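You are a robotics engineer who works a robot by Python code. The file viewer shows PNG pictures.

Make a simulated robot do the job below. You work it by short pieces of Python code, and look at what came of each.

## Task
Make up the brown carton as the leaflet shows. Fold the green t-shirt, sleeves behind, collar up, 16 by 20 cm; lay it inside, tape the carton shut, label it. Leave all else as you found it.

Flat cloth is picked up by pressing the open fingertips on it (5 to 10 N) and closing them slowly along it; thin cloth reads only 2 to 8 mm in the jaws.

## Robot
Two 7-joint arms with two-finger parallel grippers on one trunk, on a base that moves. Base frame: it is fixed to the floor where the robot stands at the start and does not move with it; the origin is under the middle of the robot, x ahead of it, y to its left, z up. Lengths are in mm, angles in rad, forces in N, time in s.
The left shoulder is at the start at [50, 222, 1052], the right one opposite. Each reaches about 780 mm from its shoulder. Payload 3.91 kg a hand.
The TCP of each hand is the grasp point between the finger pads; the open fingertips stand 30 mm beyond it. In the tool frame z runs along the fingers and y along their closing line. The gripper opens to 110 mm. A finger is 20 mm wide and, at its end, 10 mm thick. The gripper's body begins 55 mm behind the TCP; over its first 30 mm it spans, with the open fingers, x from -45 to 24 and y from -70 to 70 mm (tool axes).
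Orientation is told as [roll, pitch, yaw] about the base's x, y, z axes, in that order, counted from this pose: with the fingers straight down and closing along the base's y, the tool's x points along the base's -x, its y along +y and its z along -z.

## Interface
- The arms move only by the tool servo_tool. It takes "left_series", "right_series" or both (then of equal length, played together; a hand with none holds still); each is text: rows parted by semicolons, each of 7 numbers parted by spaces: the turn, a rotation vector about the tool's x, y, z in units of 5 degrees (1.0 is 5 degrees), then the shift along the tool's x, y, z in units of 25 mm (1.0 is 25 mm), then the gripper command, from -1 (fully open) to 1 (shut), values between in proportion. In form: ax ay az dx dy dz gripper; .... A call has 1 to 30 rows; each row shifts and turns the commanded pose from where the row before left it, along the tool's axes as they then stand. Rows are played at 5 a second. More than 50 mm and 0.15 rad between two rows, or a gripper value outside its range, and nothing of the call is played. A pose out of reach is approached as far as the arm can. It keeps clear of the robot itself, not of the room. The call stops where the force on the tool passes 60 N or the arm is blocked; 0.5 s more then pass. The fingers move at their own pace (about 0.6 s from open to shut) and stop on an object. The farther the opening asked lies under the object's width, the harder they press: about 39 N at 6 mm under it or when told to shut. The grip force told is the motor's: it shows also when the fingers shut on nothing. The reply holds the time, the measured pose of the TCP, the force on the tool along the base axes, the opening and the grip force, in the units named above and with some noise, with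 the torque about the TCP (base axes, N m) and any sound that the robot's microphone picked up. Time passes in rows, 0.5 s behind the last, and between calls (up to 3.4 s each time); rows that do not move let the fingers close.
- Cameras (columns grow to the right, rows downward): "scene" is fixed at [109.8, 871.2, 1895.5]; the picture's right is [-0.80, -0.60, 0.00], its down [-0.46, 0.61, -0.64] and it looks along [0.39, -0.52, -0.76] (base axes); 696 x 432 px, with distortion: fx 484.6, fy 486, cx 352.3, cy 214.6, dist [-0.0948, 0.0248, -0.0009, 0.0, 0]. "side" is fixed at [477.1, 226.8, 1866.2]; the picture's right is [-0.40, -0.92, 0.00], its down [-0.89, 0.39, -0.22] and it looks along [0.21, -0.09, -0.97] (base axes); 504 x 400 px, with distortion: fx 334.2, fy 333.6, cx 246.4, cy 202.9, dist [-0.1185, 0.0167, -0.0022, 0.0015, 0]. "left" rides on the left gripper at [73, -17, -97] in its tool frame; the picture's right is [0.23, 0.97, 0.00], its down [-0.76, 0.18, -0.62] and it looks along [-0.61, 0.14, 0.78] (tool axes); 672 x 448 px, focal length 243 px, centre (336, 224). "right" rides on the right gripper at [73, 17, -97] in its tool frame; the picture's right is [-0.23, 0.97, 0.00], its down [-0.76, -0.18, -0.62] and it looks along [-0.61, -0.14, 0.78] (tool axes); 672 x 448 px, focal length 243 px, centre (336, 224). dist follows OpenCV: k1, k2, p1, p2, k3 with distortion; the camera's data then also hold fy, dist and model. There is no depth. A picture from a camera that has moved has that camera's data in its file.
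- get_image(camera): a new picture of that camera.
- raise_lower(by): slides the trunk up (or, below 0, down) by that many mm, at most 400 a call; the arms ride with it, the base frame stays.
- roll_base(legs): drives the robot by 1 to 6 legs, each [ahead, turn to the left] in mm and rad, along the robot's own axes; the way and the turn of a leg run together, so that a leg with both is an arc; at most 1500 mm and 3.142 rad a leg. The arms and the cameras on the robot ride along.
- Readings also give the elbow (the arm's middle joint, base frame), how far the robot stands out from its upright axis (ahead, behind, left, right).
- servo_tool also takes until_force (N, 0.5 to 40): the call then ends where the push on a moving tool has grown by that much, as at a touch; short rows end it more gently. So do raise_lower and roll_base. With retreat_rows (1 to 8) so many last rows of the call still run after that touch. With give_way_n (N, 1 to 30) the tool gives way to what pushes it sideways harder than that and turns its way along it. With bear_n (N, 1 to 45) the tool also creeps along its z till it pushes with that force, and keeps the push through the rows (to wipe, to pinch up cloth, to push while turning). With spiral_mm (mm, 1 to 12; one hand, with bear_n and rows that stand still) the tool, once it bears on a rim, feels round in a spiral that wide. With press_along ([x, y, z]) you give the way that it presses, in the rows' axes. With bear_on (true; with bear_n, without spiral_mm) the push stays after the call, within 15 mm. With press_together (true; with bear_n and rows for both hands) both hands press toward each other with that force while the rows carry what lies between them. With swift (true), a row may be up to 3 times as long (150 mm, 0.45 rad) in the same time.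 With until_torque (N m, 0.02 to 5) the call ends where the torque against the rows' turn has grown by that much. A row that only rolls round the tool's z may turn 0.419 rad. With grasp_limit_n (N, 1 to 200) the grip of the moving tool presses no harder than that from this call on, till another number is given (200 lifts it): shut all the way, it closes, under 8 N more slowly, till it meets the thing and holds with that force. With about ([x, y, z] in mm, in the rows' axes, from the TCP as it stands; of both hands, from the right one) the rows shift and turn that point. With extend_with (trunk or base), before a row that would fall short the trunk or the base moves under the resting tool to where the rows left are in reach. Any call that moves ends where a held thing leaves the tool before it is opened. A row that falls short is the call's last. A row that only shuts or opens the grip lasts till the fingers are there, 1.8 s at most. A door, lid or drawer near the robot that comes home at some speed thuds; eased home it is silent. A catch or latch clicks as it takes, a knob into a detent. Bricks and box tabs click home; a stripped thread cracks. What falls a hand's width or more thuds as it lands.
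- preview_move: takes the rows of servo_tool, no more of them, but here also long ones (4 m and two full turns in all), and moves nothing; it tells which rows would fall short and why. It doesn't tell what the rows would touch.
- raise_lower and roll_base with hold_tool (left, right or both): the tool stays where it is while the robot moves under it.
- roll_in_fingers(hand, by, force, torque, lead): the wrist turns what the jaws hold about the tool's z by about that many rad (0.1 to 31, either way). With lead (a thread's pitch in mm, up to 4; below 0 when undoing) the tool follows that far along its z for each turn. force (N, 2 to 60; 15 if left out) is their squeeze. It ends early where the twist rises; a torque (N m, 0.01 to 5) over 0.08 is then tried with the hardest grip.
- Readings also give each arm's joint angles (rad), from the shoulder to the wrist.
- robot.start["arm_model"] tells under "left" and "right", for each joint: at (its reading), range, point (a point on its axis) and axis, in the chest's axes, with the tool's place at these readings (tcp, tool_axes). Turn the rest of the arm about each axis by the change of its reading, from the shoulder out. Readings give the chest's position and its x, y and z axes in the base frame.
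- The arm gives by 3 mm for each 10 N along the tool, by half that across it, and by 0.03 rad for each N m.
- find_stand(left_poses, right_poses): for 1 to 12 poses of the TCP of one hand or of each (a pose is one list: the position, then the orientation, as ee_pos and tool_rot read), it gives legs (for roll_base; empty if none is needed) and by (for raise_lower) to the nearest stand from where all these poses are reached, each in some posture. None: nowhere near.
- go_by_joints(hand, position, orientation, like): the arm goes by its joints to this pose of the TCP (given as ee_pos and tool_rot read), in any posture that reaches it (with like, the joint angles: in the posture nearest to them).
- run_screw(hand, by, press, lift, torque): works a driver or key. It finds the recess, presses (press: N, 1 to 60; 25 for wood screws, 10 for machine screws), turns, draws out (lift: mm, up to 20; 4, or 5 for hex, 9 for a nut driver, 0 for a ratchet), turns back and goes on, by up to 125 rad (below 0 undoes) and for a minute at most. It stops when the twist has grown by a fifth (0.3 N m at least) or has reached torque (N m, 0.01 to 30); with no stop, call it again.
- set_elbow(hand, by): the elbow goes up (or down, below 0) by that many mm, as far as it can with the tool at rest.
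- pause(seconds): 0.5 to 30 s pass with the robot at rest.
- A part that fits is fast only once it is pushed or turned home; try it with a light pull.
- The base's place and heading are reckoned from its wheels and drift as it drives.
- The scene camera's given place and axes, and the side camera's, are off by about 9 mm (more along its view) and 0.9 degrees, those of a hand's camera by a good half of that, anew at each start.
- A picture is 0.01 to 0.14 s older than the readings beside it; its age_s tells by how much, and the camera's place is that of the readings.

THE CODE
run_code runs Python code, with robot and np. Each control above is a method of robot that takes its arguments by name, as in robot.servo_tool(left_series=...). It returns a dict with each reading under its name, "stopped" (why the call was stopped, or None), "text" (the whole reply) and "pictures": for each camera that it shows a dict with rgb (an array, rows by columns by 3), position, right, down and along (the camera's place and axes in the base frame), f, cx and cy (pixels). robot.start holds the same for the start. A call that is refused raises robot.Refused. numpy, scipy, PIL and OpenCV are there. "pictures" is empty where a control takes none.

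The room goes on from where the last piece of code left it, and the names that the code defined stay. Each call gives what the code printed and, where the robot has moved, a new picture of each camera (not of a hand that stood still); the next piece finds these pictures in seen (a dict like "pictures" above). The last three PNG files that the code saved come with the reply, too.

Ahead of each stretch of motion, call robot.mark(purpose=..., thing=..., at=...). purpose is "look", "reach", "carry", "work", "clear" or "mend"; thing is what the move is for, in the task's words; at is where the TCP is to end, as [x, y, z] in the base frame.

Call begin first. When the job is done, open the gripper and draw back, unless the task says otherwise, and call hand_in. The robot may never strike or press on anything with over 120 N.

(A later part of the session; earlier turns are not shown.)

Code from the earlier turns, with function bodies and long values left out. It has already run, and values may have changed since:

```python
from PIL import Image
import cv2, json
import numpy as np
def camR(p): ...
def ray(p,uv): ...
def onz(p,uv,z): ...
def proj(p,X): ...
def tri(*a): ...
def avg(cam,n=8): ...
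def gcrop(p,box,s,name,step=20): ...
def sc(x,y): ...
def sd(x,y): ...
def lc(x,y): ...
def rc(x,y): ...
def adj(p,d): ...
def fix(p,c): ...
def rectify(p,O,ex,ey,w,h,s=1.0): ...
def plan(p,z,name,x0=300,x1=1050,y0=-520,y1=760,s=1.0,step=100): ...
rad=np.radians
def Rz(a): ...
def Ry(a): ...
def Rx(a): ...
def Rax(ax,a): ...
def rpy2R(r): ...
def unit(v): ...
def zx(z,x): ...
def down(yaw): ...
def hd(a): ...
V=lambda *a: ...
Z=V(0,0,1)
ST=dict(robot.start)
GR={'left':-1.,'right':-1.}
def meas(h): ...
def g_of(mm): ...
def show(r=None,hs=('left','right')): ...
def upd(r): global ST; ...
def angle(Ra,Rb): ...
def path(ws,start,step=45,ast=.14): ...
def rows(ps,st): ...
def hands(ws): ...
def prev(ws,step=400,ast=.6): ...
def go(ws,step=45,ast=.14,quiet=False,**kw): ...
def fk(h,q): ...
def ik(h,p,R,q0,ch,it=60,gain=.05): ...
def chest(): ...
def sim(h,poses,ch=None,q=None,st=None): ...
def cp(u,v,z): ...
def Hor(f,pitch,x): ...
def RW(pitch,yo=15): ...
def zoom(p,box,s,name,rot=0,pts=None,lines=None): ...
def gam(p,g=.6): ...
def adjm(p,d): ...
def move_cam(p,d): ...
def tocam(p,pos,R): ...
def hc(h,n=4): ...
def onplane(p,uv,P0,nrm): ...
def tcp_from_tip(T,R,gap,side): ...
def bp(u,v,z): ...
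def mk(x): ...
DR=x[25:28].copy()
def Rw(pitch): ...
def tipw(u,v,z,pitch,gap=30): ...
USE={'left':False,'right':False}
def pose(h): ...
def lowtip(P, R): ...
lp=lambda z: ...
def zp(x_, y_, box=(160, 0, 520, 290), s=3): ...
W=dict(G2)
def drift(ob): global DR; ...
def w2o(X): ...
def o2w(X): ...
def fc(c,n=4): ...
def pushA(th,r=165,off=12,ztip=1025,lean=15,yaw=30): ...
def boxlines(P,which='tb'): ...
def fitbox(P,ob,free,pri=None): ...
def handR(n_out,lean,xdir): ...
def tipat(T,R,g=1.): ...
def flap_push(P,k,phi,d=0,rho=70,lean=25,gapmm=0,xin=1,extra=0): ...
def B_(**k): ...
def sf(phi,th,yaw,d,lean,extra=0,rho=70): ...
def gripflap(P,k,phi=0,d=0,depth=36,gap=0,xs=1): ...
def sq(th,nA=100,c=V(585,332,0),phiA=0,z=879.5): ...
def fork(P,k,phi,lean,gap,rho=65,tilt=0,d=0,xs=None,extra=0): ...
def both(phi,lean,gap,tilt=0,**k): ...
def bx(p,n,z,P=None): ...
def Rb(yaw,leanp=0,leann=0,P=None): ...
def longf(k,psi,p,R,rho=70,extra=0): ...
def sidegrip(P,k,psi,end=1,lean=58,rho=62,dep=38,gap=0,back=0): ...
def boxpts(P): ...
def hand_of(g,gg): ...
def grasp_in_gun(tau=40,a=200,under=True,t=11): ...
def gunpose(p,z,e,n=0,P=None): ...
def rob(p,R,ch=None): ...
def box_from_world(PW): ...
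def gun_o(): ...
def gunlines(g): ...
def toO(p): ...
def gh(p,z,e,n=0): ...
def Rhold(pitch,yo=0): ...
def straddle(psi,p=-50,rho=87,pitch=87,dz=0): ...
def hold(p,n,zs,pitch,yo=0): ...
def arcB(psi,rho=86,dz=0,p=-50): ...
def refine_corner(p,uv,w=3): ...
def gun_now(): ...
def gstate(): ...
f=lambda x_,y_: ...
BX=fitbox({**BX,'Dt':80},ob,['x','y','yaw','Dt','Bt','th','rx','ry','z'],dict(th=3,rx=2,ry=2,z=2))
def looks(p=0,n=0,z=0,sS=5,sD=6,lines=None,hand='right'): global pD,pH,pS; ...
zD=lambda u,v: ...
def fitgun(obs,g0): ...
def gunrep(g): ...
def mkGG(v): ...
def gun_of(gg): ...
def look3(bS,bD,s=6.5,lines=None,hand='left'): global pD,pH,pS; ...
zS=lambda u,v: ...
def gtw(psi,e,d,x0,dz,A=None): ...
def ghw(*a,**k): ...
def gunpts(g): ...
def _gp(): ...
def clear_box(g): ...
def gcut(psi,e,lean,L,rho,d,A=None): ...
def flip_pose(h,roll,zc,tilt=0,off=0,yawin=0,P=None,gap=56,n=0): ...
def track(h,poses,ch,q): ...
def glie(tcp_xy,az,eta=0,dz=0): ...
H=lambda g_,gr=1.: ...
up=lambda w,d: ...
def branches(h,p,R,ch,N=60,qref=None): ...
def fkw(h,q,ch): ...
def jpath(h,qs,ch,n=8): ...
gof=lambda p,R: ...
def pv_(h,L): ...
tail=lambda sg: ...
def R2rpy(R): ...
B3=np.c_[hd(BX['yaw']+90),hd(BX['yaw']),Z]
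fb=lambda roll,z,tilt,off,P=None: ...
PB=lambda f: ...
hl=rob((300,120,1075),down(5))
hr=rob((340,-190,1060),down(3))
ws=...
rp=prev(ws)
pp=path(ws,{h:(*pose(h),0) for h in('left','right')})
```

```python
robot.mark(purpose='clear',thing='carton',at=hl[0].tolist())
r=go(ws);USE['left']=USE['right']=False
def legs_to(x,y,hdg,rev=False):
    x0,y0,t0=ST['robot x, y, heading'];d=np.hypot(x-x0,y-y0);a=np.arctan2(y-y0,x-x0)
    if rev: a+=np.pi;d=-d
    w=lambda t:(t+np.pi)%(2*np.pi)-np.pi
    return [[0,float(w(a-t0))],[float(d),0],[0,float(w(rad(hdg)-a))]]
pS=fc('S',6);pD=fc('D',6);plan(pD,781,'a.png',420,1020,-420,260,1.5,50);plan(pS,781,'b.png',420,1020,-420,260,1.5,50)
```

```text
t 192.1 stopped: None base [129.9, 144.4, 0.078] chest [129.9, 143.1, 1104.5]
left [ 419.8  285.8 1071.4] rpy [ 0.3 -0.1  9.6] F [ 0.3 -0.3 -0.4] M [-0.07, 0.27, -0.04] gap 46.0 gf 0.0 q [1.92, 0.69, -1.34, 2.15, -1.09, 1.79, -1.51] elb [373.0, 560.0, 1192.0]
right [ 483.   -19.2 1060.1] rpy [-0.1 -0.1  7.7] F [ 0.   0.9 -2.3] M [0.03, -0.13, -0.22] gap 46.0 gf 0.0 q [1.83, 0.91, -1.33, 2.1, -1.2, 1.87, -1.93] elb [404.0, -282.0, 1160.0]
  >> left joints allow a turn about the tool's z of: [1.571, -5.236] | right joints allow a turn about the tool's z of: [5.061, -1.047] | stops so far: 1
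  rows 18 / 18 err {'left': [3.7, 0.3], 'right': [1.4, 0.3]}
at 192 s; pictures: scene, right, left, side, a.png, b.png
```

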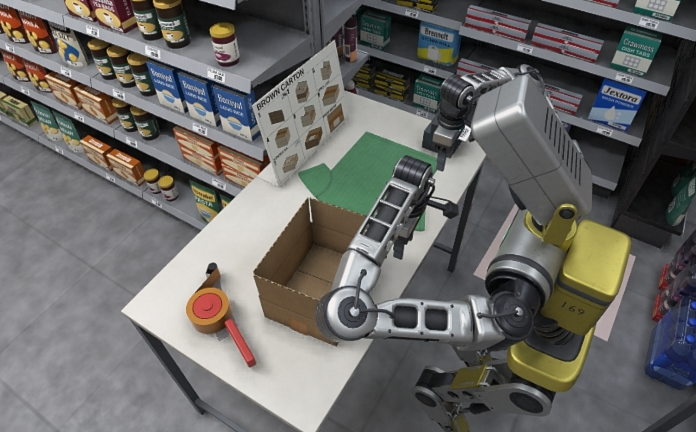

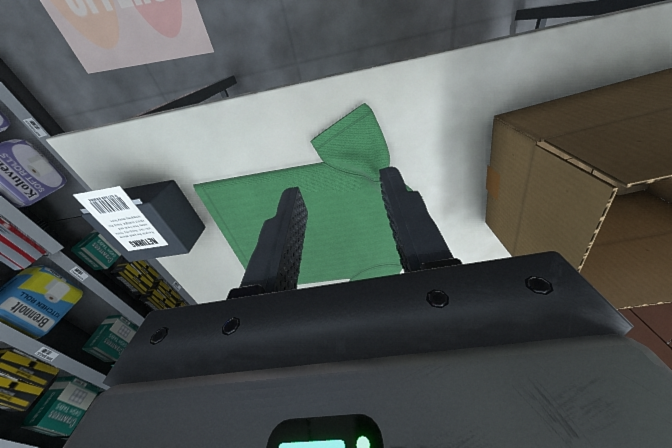

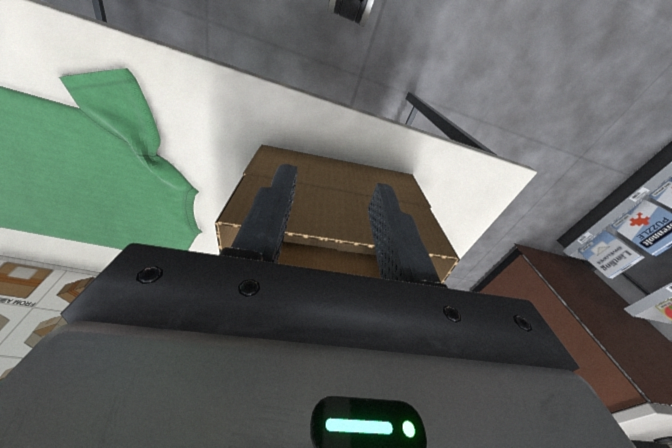

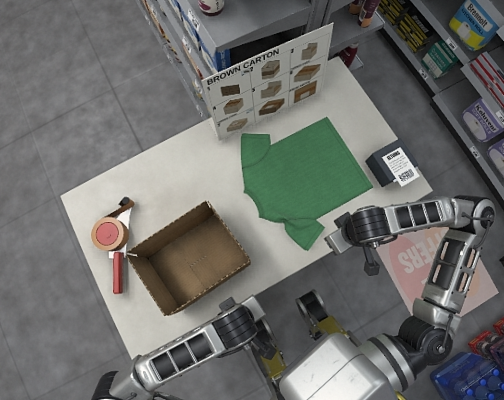

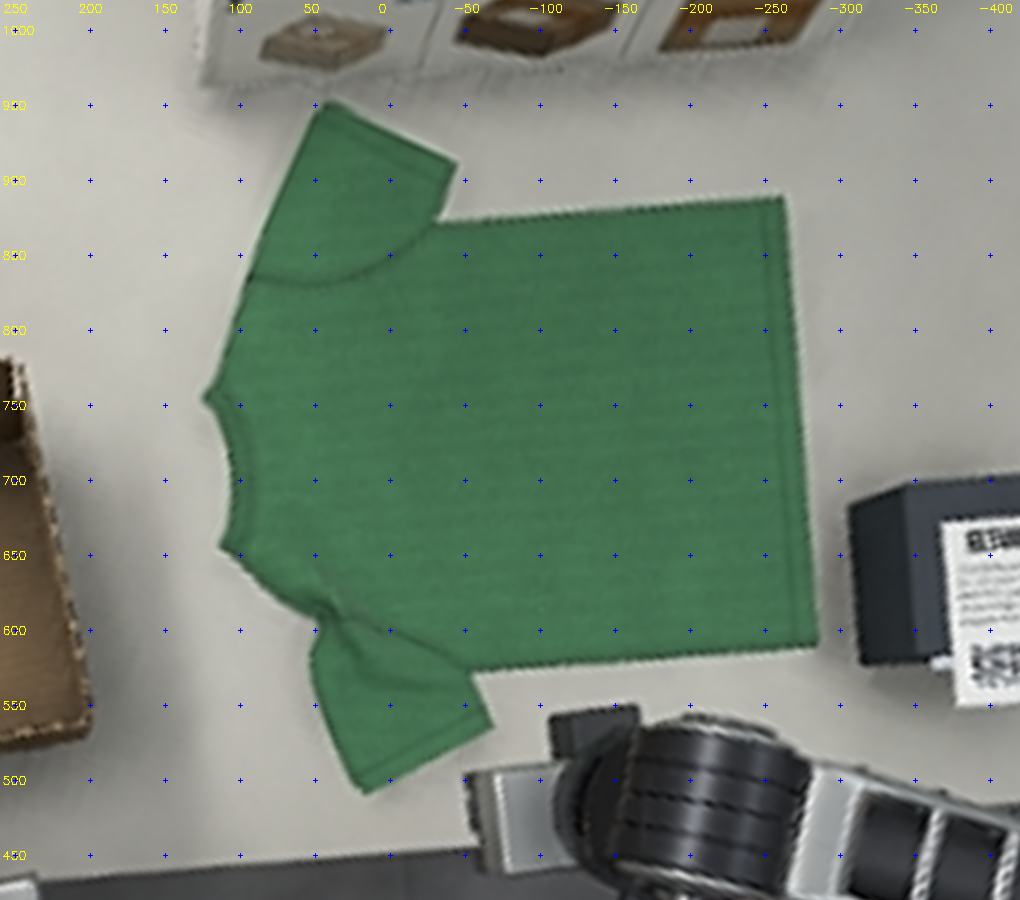

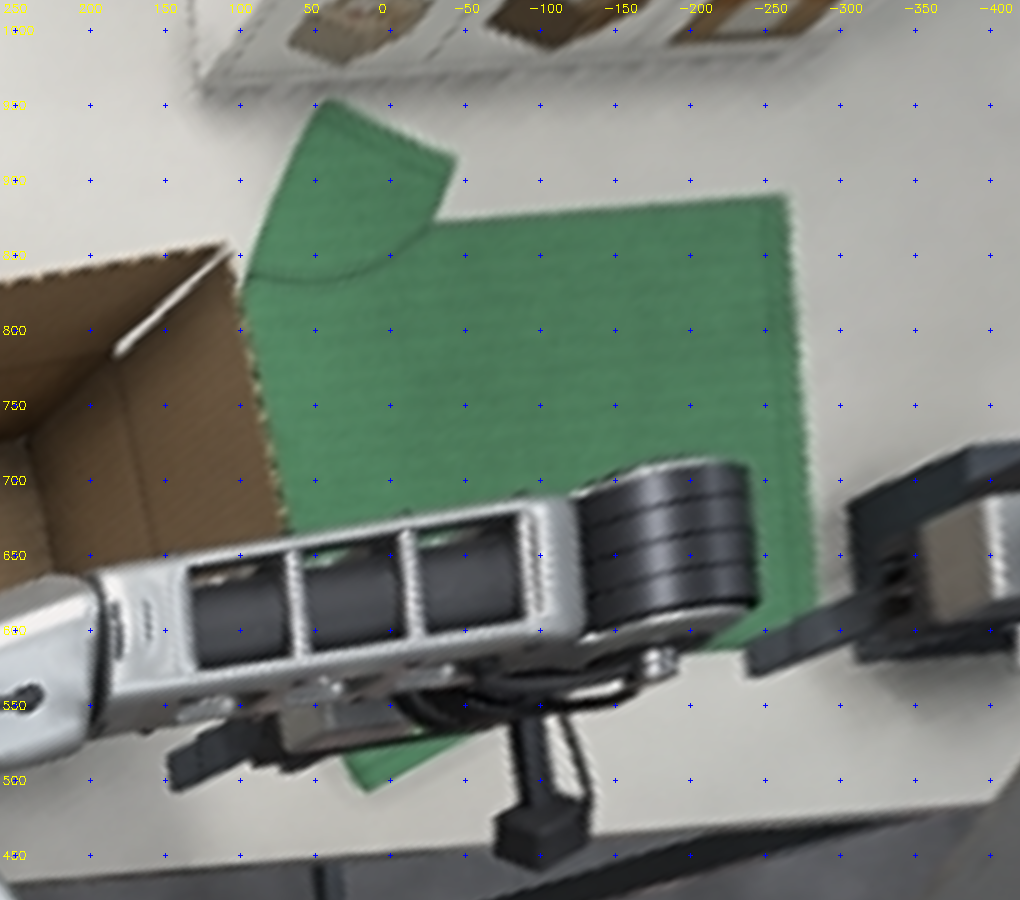

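```python
SH={k:o2w(V(*v,781)) for k,v in dict(hf=(889,-263),hn=(590,-286),af=(871,-30),sf0=(911,-44),sf1=(952,40),shf=(835,94),cf=(755,124),cn=(655,113),an=(573,-55),sn0=(535,-69),sn1=(491,17)).items()}
print({k:np.round(v) for k,v in W.items()})
pD_box=pD;pS_box=pS;DR_box=DR.copy()
legs=legs_to(262,-80,0);print(legs)
robot.mark(purpose='reach',thing='green t-shirt',at=[562,40,1075])
r=upd(robot.roll_base(legs=legs));show(r)
pL=hc('left');pR=hc('right')
zoom(pL,(0,0,672,448),1.5,'a.png',pts=[w2o(v) for v in SH.values()]);zoom(pR,(0,0,672,448),1.5,'b.png',pts=[w2o(v) for v in SH.values()])
```

```text
{'tableFL': array([999., 719., 779.]), 'cFR': array([812., 164., 792.]), 'cFL': array([634., 581., 785.]), 'cNL': array([358., 464., 787.]), 'slotFout': array([706., 398., 794.]), 'slotFin': array([619., 362., 793.]), 'slotNin': array([525., 322., 793.]), 'slotNout': array([434., 284., 792.]), 'hemF': array([ 891., -262.,  781.]), 'hemN': array([ 593., -288.,  781.]), 'slvF1': array([952.,  45., 781.]), 'slvF2': array([910., -43., 781.]), 'pitF': array([869., -28., 781.]), 'leafBL': array([960., 128., 781.]), 'leafTL': array([1011.,  131., 1078.]), 'roll': array([886., 461., 833.]), 'roller': array([969., 547., 837.]), 'hEnd': array([863., 273., 823.]), 'hSt': array([894., 394., 824.]), 'labFL': array([ 667., -339.,  838.]), 'labFR': array([ 668., -405.,  855.]), 'labNL': array([ 547., -341.,  853.]), 'labNR': array([ 551., -411.,  858.]), 'slvN1': array([477.,   1., 781.]), 'slvN2': array([536., -76., 781.]), 'pitN': array([570., -57., 781.]), 'cNR': array([533.,  45., 790.]), 'tableNL': array([389., 662., 779.]), 'tableNR': array([ 493., -477.,  779.]), 'floorA': array([ 424., -497.,    0.]), 'floorB': array([  442., -1036.,    -0.]), 'Bc': array([433., 280., 794.]), 'Ac':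 array([434., 286., 794.]), 'Dc': array([455., 230., 779.]), 'Cc': array([460., 226., 780.])}
[[0, -1.1167412497736562], [260.3954108658599, 0], [0, 1.038741249773656]]
t 199.5 stopped: None base [260.0, -91.8, -0.02] chest [261.1, -89.7, 1104.5]
left [ 563.9   24.2 1071.5] rpy [ 0.2 -0.1  4.2] F [0.  1.  1.2] M [-0.18, 0.15, -0.25] gap 46.0 gf 0.1 q [1.92, 0.7, -1.34, 2.15, -1.09, 1.79, -1.51] elb [544.0, 303.0, 1191.0]
right [ 596.7 -286.1 1059.7] rpy [-0.1  0.   1.9] F [ 0.6 -0.3  0.1] M [0.1, -0.09, -0.26] gap 46.0 gf 0.0 q [1.83, 0.91, -1.32, 2.1, -1.2, 1.87, -1.92] elb [493.0, -539.0, 1159.0]
  >> stops so far: 1
at 199 s; pictures: scene, right, left, side, a.png, b.png
```

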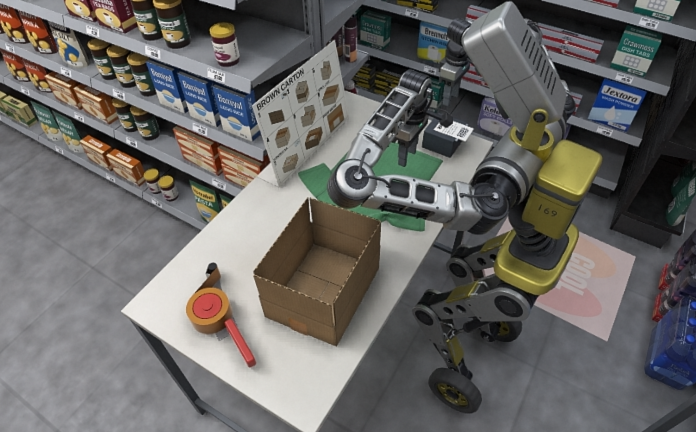

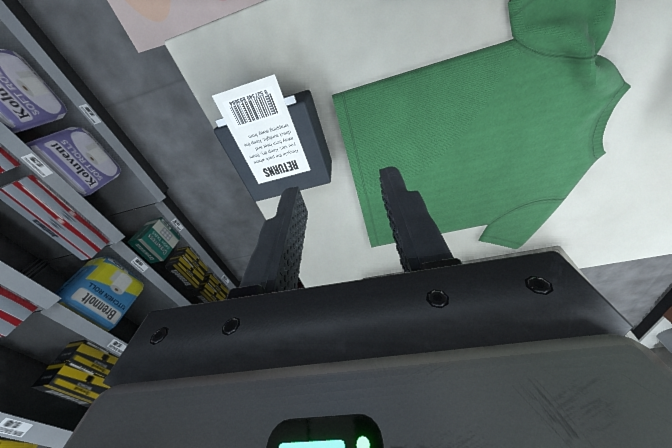

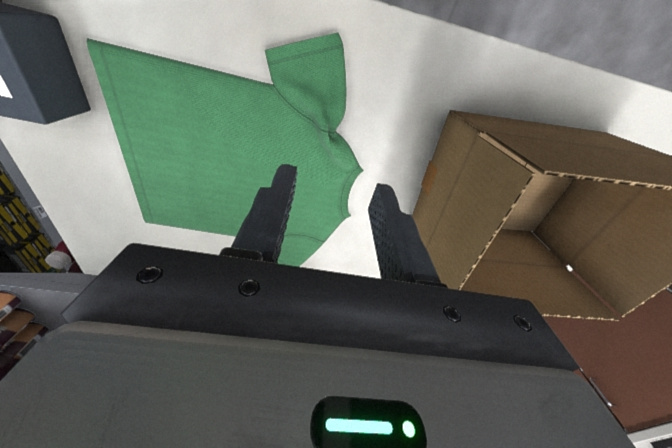

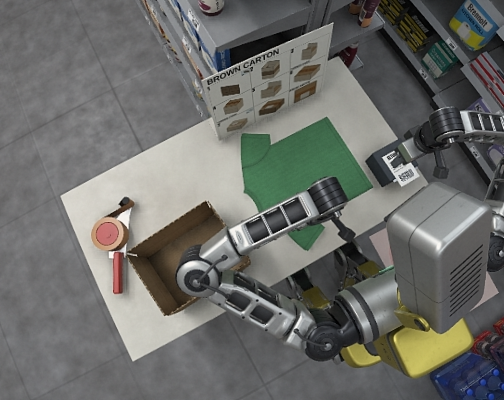

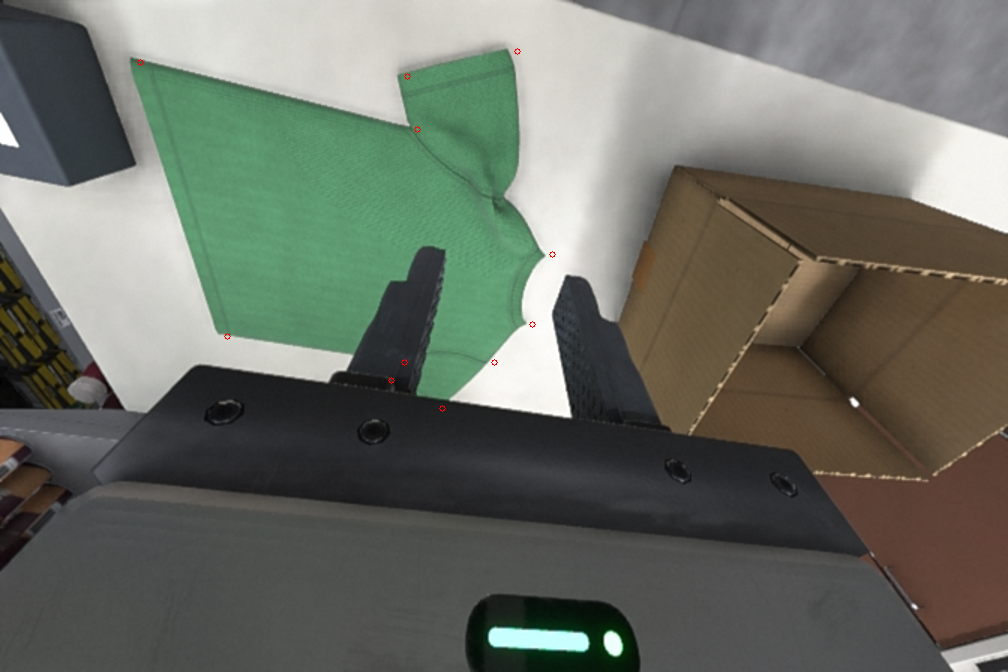

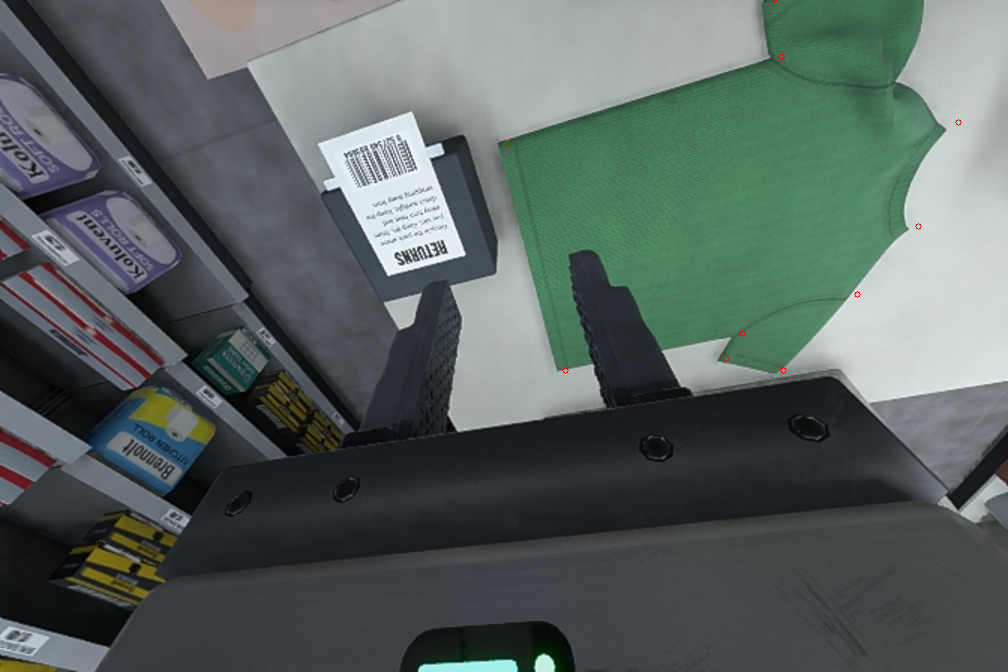

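```python
u15=lambda u,v:(u/1.5-.5,v/1.5-.5)
ob=[(pL,u15(*uv),SH[k]) for k,uv in dict(hn=(131,58),hf=(219,333),sn0=(398,75),sn1=(509,49),cn=(545,255),cf=(526,323)).items()]+[(pR,u15(*uv),SH[k]) for k,uv in dict(hn=(498,143),hf=(556,371),cn=(946,130),cf=(908,231),sf0=(718,360),sf1=(778,373)).items()]
drift(ob);pR_lab=pR;pL_lab=pL;DR_lab=DR.copy()
So={k:w2o(v) for k,v in SH.items()}
O=(So['hf']+So['hn'])/2;vv=unit(So['hf']-So['hn']);uu=np.cross(Z,vv);SY=np.degrees(np.arctan2(vv[1],vv[0]));print(O,SY)
sh=lambda u,v,z=0:V(O[0],O[1],779)+u*uu+v*vv+z*Z
for k,v in So.items(): print(k,((v-O)@uu).round(),((v-O)@vv).round())
def ptip(u,v,z,lean=0,yaw=0,gap=0,leanu=0):
    """fingertips (their lower edge) at shirt point u,v, height z over the table; wrist leaning toward the robot by lean"""
    R=Rax(vv,-leanu)@Rax(uu,-lean)@down(SY+yaw)
    return (sh(u,v,z+10*abs(np.sin(rad(lean))))-30*R[:,2],R,g_of(gap) if gap else 1.)
for dz in(0,-60):
    ch=chest();ch=(ch[0],ch[1],ch[2]+dz,ch[3]);print(dz)
    sim('left',[ptip(290,-200,0),ptip(290,40,10),ptip(290,205,0,28),ptip(290,-45,10,10),ptip(350,-55,0),ptip(30,-55,10)],ch=ch)
    sim('right',[ptip(30,-135,0),ptip(30,-25,10),ptip(30,135,0,20),ptip(30,25,10,10),ptip(350,55,0,20),ptip(30,55,10,20)],ch=ch)
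```

```text
drift [-4.  -5.7] 1.09 res [-1.1 -0.1 -0.5  0.6  0.5  0.1 -0.1  1.3  0.  -0.2 -0.4  0.6  0.9  0.7  1.4 -0.4  0.4 -1.9 -0.6 -0.8 -0.2 -0.4 -1.9 -0.8]
[ 738.9 -283.1  781. ] 3.9163315164165198
hf -0.0 150.0
hn -0.0 -150.0
af 234.0 150.0
sf0 217.0 189.0
sf1 297.0 236.0
shf 360.0 123.0
cf 396.0 46.0
cn 393.0 -55.0
an 232.0 -149.0
sn0 221.0 -188.0
sn1 310.0 -225.0
0
left [519.6  -7.5 809. ] q [1.48, 0.55, -1.93, 2.33, -1.92, 1.33, -1.21] elbow [ 580.  265. 1073.] worst 0.0
left [759.    8.9 819. ] q [1.47, 0.45, -1.74, 1.42, -1.63, 1.35, -2.06] elbow [ 593.  236. 1073.] worst 0.0
left [909.6  19.2 810.2] q [1.42, 0.27, -1.78, 0.99, -1.98, 0.98, -2.14] elbow [ 605.  188. 1058.] worst 0.0
left [669.    2.8 820.3] q [1.47, 0.59, -1.79, 1.96, -1.94, 1.34, -1.61] elbow [ 575.  275. 1074.] worst 0.0
left [660.2  62.3 809. ] q [1.43, 0.76, -1.76, 1.93, -1.77, 1.34, -1.85] elbow [ 546.  318. 1069.] worst 0.0
left [ 682. -257.  819.] q [1.41, -0.33, -1.71, 0.92, -1.64, 1.41, -1.78] elbow [ 584.   10. 1057.] worst 0.0
right [ 602.2 -262.4  809. ] q [1.43, 0.85, -1.8, 2.13, -1.84, 1.34, -1.9] elbow [ 511. -527. 1070.] worst 0.0
right [ 711.9 -254.9  819. ] q [1.45, 0.66, -1.73, 1.68, -1.69, 1.36, -2.19] elbow [ 549. -484. 1072.] worst 0.0
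right [ 861.3 -244.7  810.6] q [1.42, 0.43, -1.72, 1.19, -1.87, 1.06, -2.36] elbow [ 579. -426. 1060.] worst 0.0
right [ 756.6 -251.9  820.3] q [1.46, 0.63, -1.74, 1.62, -1.82, 1.24, -2.18] elbow [ 553. -478. 1074.] worst 0.0
right [759.7  69.1 810.6] q [1.38, -0.38, -1.77, 0.81, -1.95, 1.22, -1.92] elbow [ 573. -190. 1050.] worst 0.0
right [ 781.5 -250.2  820.6] q [1.49, 0.64, -1.8, 1.65, -1.98, 1.11, -2.08] elbow [ 553. -479. 1079.] worst 0.0
-60
left [519.6  -7.5 809. ] q [1.68, 0.55, -1.87, 2.39, -1.68, 1.33, -1.21] elbow [ 581.  266. 1069.] worst 0.0
left [759.    8.9 819. ] q [1.61, 0.46, -1.74, 1.47, -1.52, 1.42, -2.05] elbow [ 593.  241. 1051.] worst 0.0
left [909.6  19.2 810.2] q [1.54, 0.31, -1.77, 1.08, -1.91, 1.08, -2.15] elbow [ 606.  198. 1033.] worst 0.0
left [669.    2.8 820.3] q [1.62, 0.6, -1.76, 2.01, -1.77, 1.4, -1.62] elbow [ 575.  279. 1054.] worst 0.0
left [660.2  62.3 809. ] q [1.59, 0.78, -1.75, 1.98, -1.62, 1.41, -1.85] elbow [ 544.  323. 1045.] worst 0.0
left [ 682. -257.  819.] q [1.56, -0.31, -1.7, 0.98, -1.5, 1.46, -1.76] elbow [ 590.   15. 1040.] worst 0.0
right [ 602.2 -262.4  809. ] q [1.61, 0.87, -1.79, 2.19, -1.66, 1.4, -1.9] elbow [ 510. -531. 1049.] worst 0.0
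right [ 711.9 -254.9  819. ] q [1.6, 0.68, -1.73, 1.73, -1.57, 1.43, -2.18] elbow [ 548. -489. 1049.] worst 0.0
right [ 861.3 -244.7  810.6] q [1.54, 0.46, -1.71, 1.26, -1.79, 1.16, -2.37] elbow [ 579. -434. 1033.] worst 0.0
right [ 756.6 -251.9  820.3] q [1.59, 0.65, -1.72, 1.67, -1.71, 1.33, -2.19] elbow [ 552. -483. 1046.] worst 0.0
right [759.7  69.1 810.6] q [1.53, -0.35, -1.74, 0.9, -1.83, 1.29, -1.91] elbow [ 581. -198. 1030.] worst 0.0
right [ 781.5 -250.2  820.6] q [1.61, 0.66, -1.78, 1.7, -1.86, 1.2, -2.11] elbow [ 550. -485. 1051.] worst 0.0
at 199 s; pictures: none, as the robot has not moved
```

```python
gL=(285,-198);gR=(30,-137)
robot.mark(purpose='reach',thing='green t-shirt, near sleeve and hem corner',at=ptip(*gL,2)[0].tolist())
r=go([{'left':ptip(*gL,40,gap=38),'right':ptip(*gR,40,gap=38)},{'left':ptip(*gL,5,gap=38),'right':ptip(*gR,5,gap=38),'step':20}])
def shl(s=1.5,z=781,hands=True,box=(420,1020,-420,260),ref=True):
    global pS,pD,pL,pR
    pS=fc('S',6);pD=fc('D',6);x0,x1,y0,y1=box;ims=[]
    for p in(pD,pS):
        im=plan(p,z,None,x0,x1,y0,y1,s,50)
        if ref:
            for L in([sh(-20,80),sh(420,80)],[sh(-20,-80),sh(420,-80)],[sh(200,-100),sh(200,100)]):
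                cv2.line(im,*[(int((y1-P_[1])*s),int((x1-P_[0])*s)) for P_ in L],(255,255,0),1)
        ims.append(im)
    Image.fromarray(ims[0]).save('a.png');Image.fromarray(ims[1]).save('b.png')
    if hands:
        pL=hc('left');pR=hc('right');Image.fromarray(np.hstack([pL['rgb'],pR['rgb']])).save('c.png')
shl()
```

```text
t 201.8 stopped: None base [260.0, -91.8, -0.02] chest [261.0, -89.6, 1105.1]
left [521.4 -12.3 814.1] rpy [ 0.  -0.2  3.7] F [0.7 0.1 0.1] M [-0.18, 0.15, -0.08] gap 36.9 gf 0.2 q [1.41, 0.55, -1.85, 2.32, -1.92, 1.41, -1.24] elb [577.0, 266.0, 1058.0]
right [ 600.4 -261.8  813.8] rpy [-0.2  0.   3.8] F [ 1.   0.4 -0.7] M [-0.12, 0.08, -0.2] gap 36.9 gf 0.1 q [1.33, 0.86, -1.67, 2.15, -1.86, 1.42, -1.91] elb [505.0, -529.0, 1053.0]
  >> left joints allow a turn about the tool's z of: [1.92, -4.538] | right joints allow a turn about the tool's z of: [5.236, -1.047] | stops so far: 1
  rows 8 / 8 err {'left': [0.5, 0.3], 'right': [0.8, 0.2]}
at 202 s; pictures: scene, right, left, side, a.png, b.png, c.png
```

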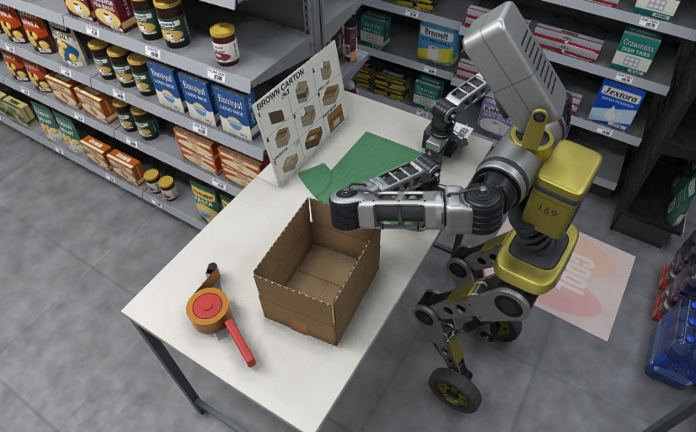

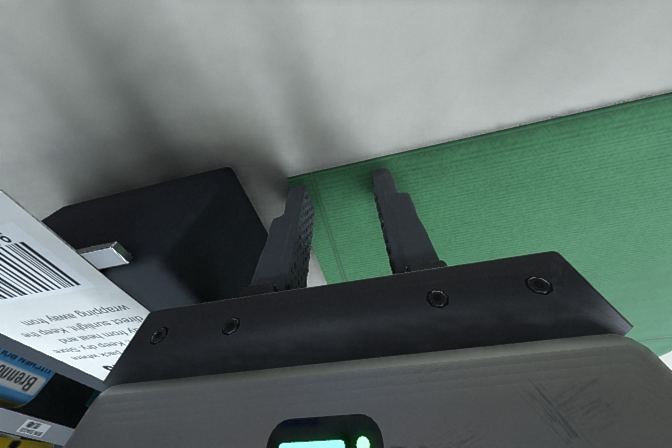

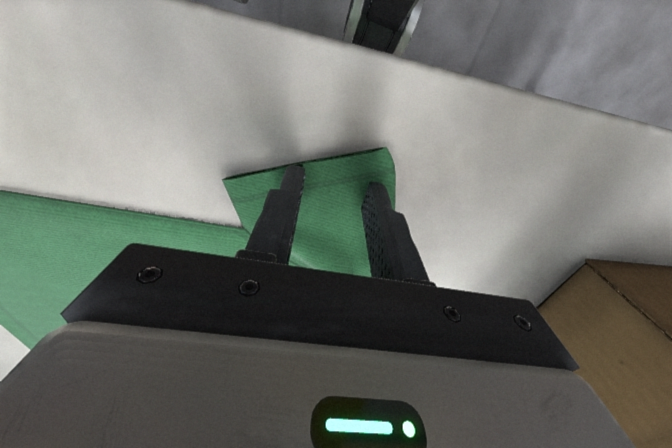

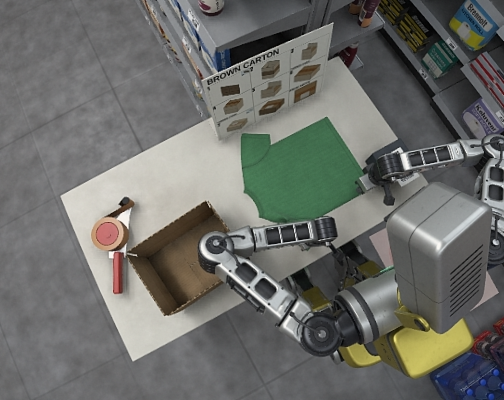

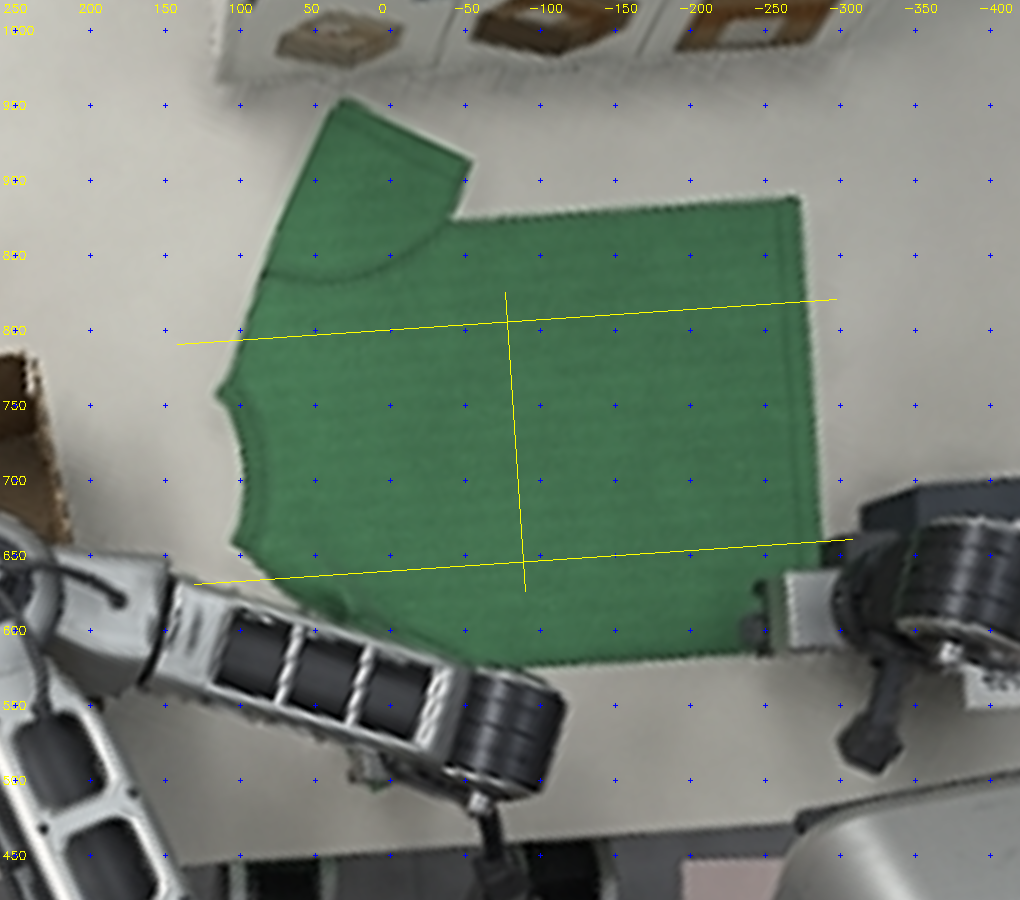

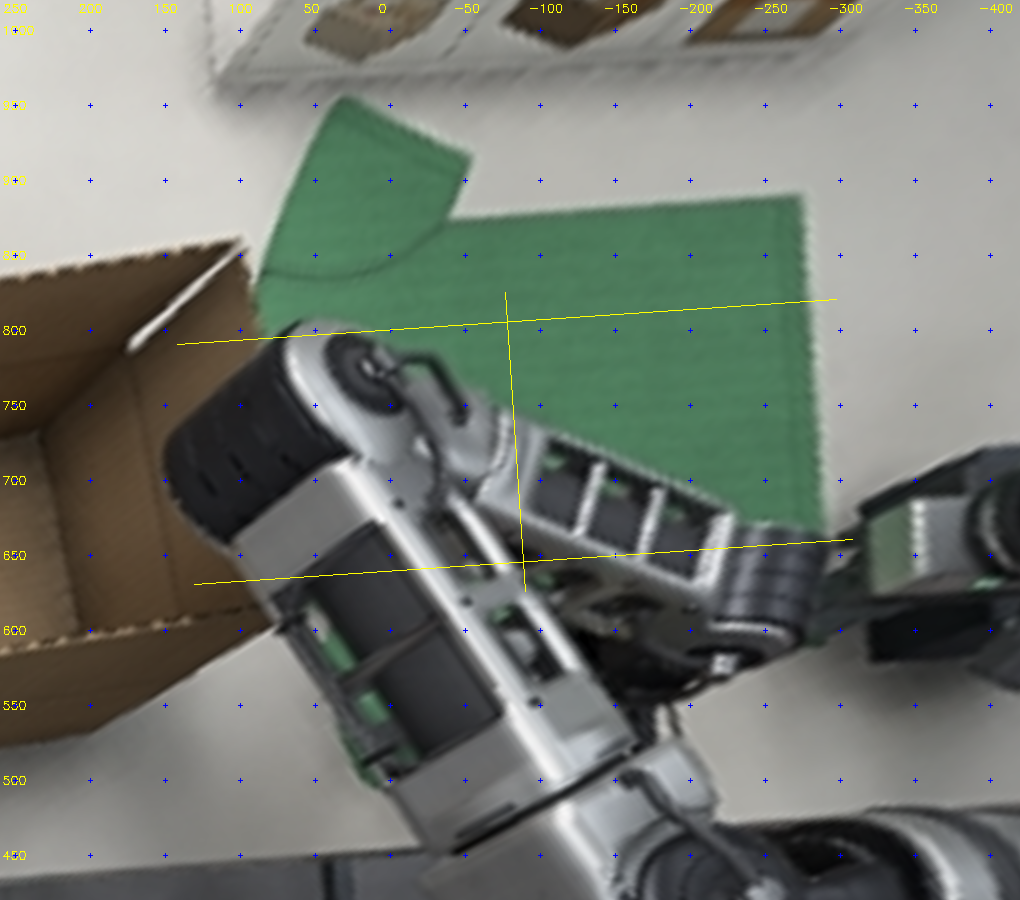

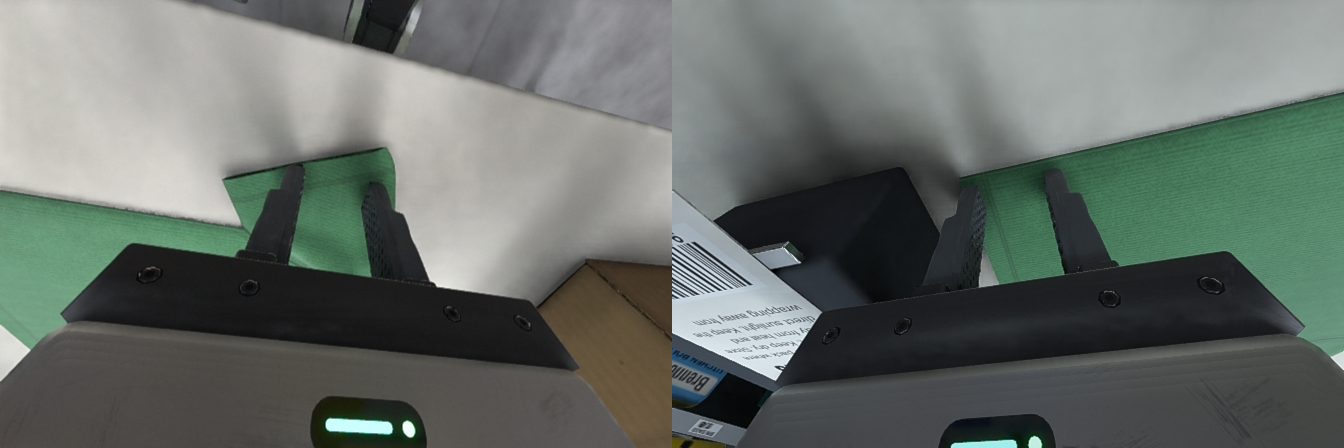

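```python
r=upd(robot.set_elbow(hand='left',by=50));print(ST['left_elbow'])
def pinch(hs,gap,force=7,du={},n=7,still=3):
    g0_=g_of(gap);ser={}
    for h in hs:
        R=meas(h)[1];d=R.T@np.array(du.get(h,V(0,0,0)))/25/n
        ser[h+'_series']=';'.join(['0 0 0 0 0 0 %.3f'%g0_]*still+['0 0 0 %.4f %.4f %.4f %.3f'%(*d,g0_+(1-g0_)*(i+1)/n) for i in range(n)]+['0 0 0 0 0 0 1'])
    kw={}
    r=upd(robot.servo_tool(**ser,bear_n=force,**kw))
    for h in hs: GR[h]=1.;USE[h]=False
    show(r,hs);return r
robot.mark(purpose='reach',thing='green t-shirt, pinch the near side',at=ptip(*gL,0)[0].tolist())
r=pinch(('left','right'),38,7,du={'right':uu*8})
shl()
```

```text
[590.0, 249.0, 1107.0]
t 205.2 stopped: None base [260.0, -91.7, -0.02] chest [260.3, -89.6, 1104.6]
left [521.7 -12.9 812.2] rpy [-0.2 -0.1  4. ] F [ 2.8 -0.5  6.8] M [-0.19, 0.4, -0.35] gap 4.2 gf 8.6 q [1.61, 0.48, -2.04, 2.31, -1.86, 1.22, -1.18] elb [590.0, 249.0, 1105.0]
right [ 600.2 -254.9  812.4] rpy [-0.3 -0.5  3.8] F [ 0.2 -1.8  7.9] M [-0.01, 0.11, -0.11] gap 4.6 gf 6.0 q [1.32, 0.84, -1.67, 2.14, -1.88, 1.43, -1.89] elb [510.0, -524.0, 1050.0]
  >> left joints allow a turn about the tool's z of: [1.92, -4.363] | right joints allow a turn about the tool's z of: [5.236, -1.047] | stops so far: 1
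at 205 s; pictures: scene, right, left, side, a.png, b.png, c.png
```

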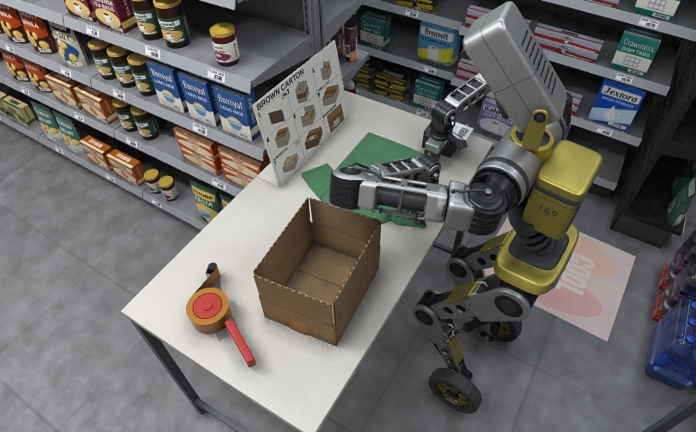

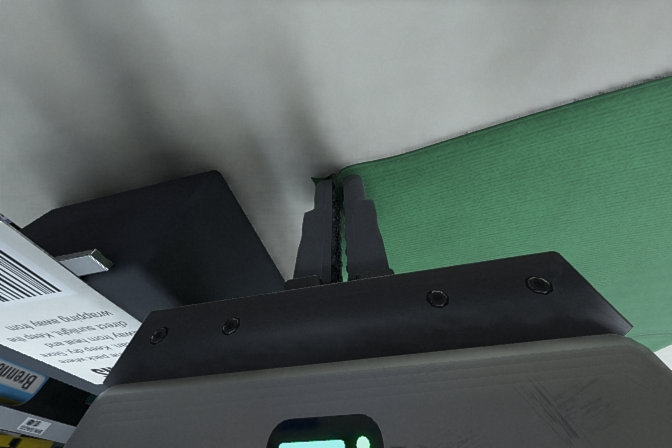

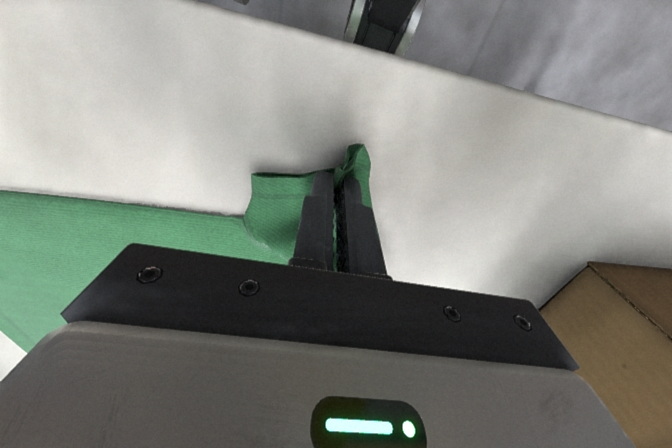

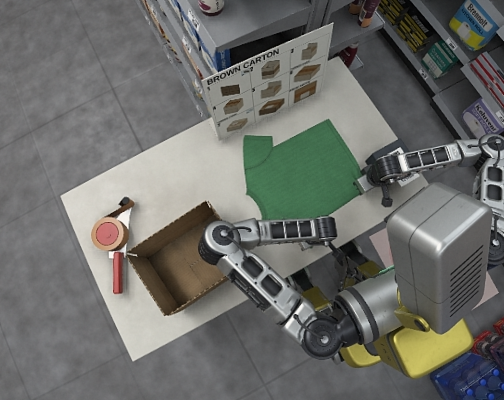

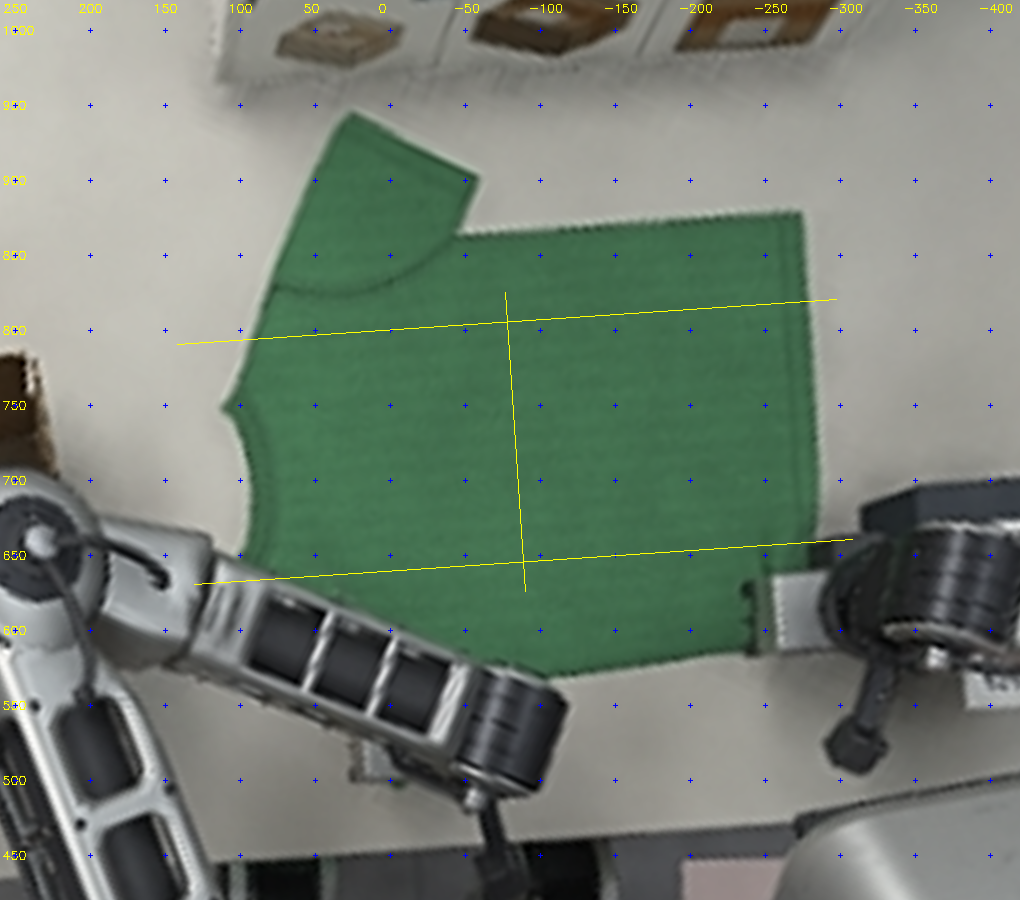

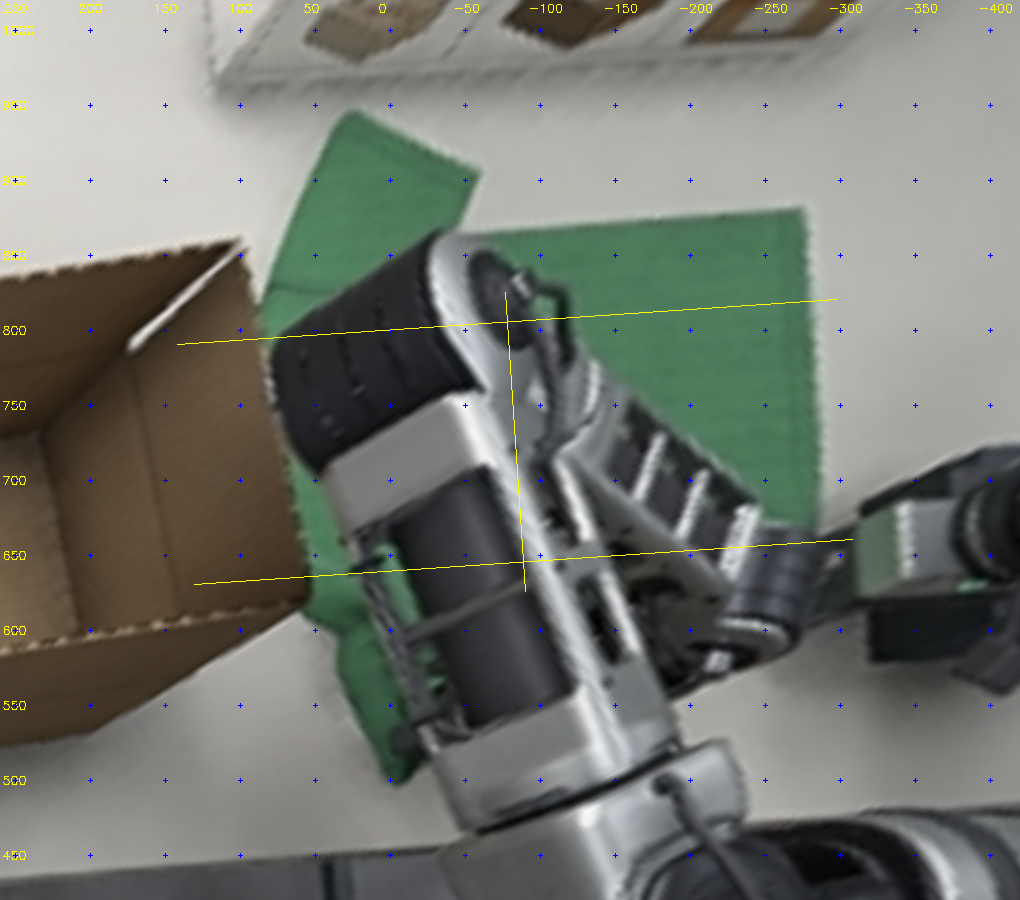

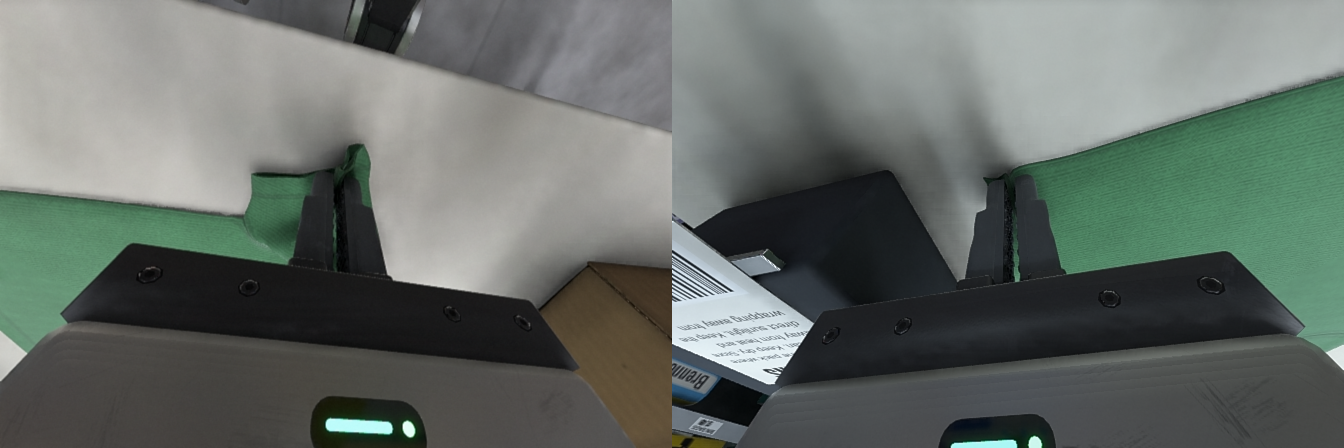

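```python
O=O-10*vv-3*uu
robot.mark(purpose='work',thing='green t-shirt, fold the near side behind',at=ptip(282,41,10)[0].tolist())
aL=[(286,-196,18),(284,-192,50),(283,-152,92),(282,-80,108),(282,-12,88)]
aR=[(41,-128,10),(40,-124,22),(39,-108,38),(38,-80,47),(38,-52,39)]
r=go([{'left':ptip(*a),'right':ptip(*b),'step':30} for a,b in zip(aL,aR)]);USE['left']=USE['right']=True
shl()
```

```text
t 208.0 stopped: None base [260.0, -91.8, -0.02] chest [261.1, -89.7, 1104.4]
left [697.7  -5.9 893.5] rpy [0.  0.2 3.9] F [ 0.8 -1.8  1.3] M [-0.08, 0.43, -0.05] gap 4.2 gf 8.0 q [1.72, 0.5, -1.83, 1.74, -1.47, 1.36, -1.84] elb [585.0, 254.0, 1140.0]
right [ 674.2 -251.7  843.8] rpy [0.4 0.5 4.3] F [ 0.2  1.1 -2.2] M [0.04, -0.2, -0.08] gap 4.2 gf 5.1 q [1.4, 0.74, -1.59, 1.87, -1.72, 1.48, -2.1] elb [534.0, -502.0, 1064.0]
  >> left joints allow a turn about the tool's z of: [1.047, -4.887] | right joints allow a turn about the tool's z of: [5.061, -0.873] | stops so far: 1
  rows 11 / 11 err {'left': [3.5, 0.2], 'right': [4.3, 0.8]}
at 208 s; pictures: scene, right, left, side, a.png, b.png, c.png
```

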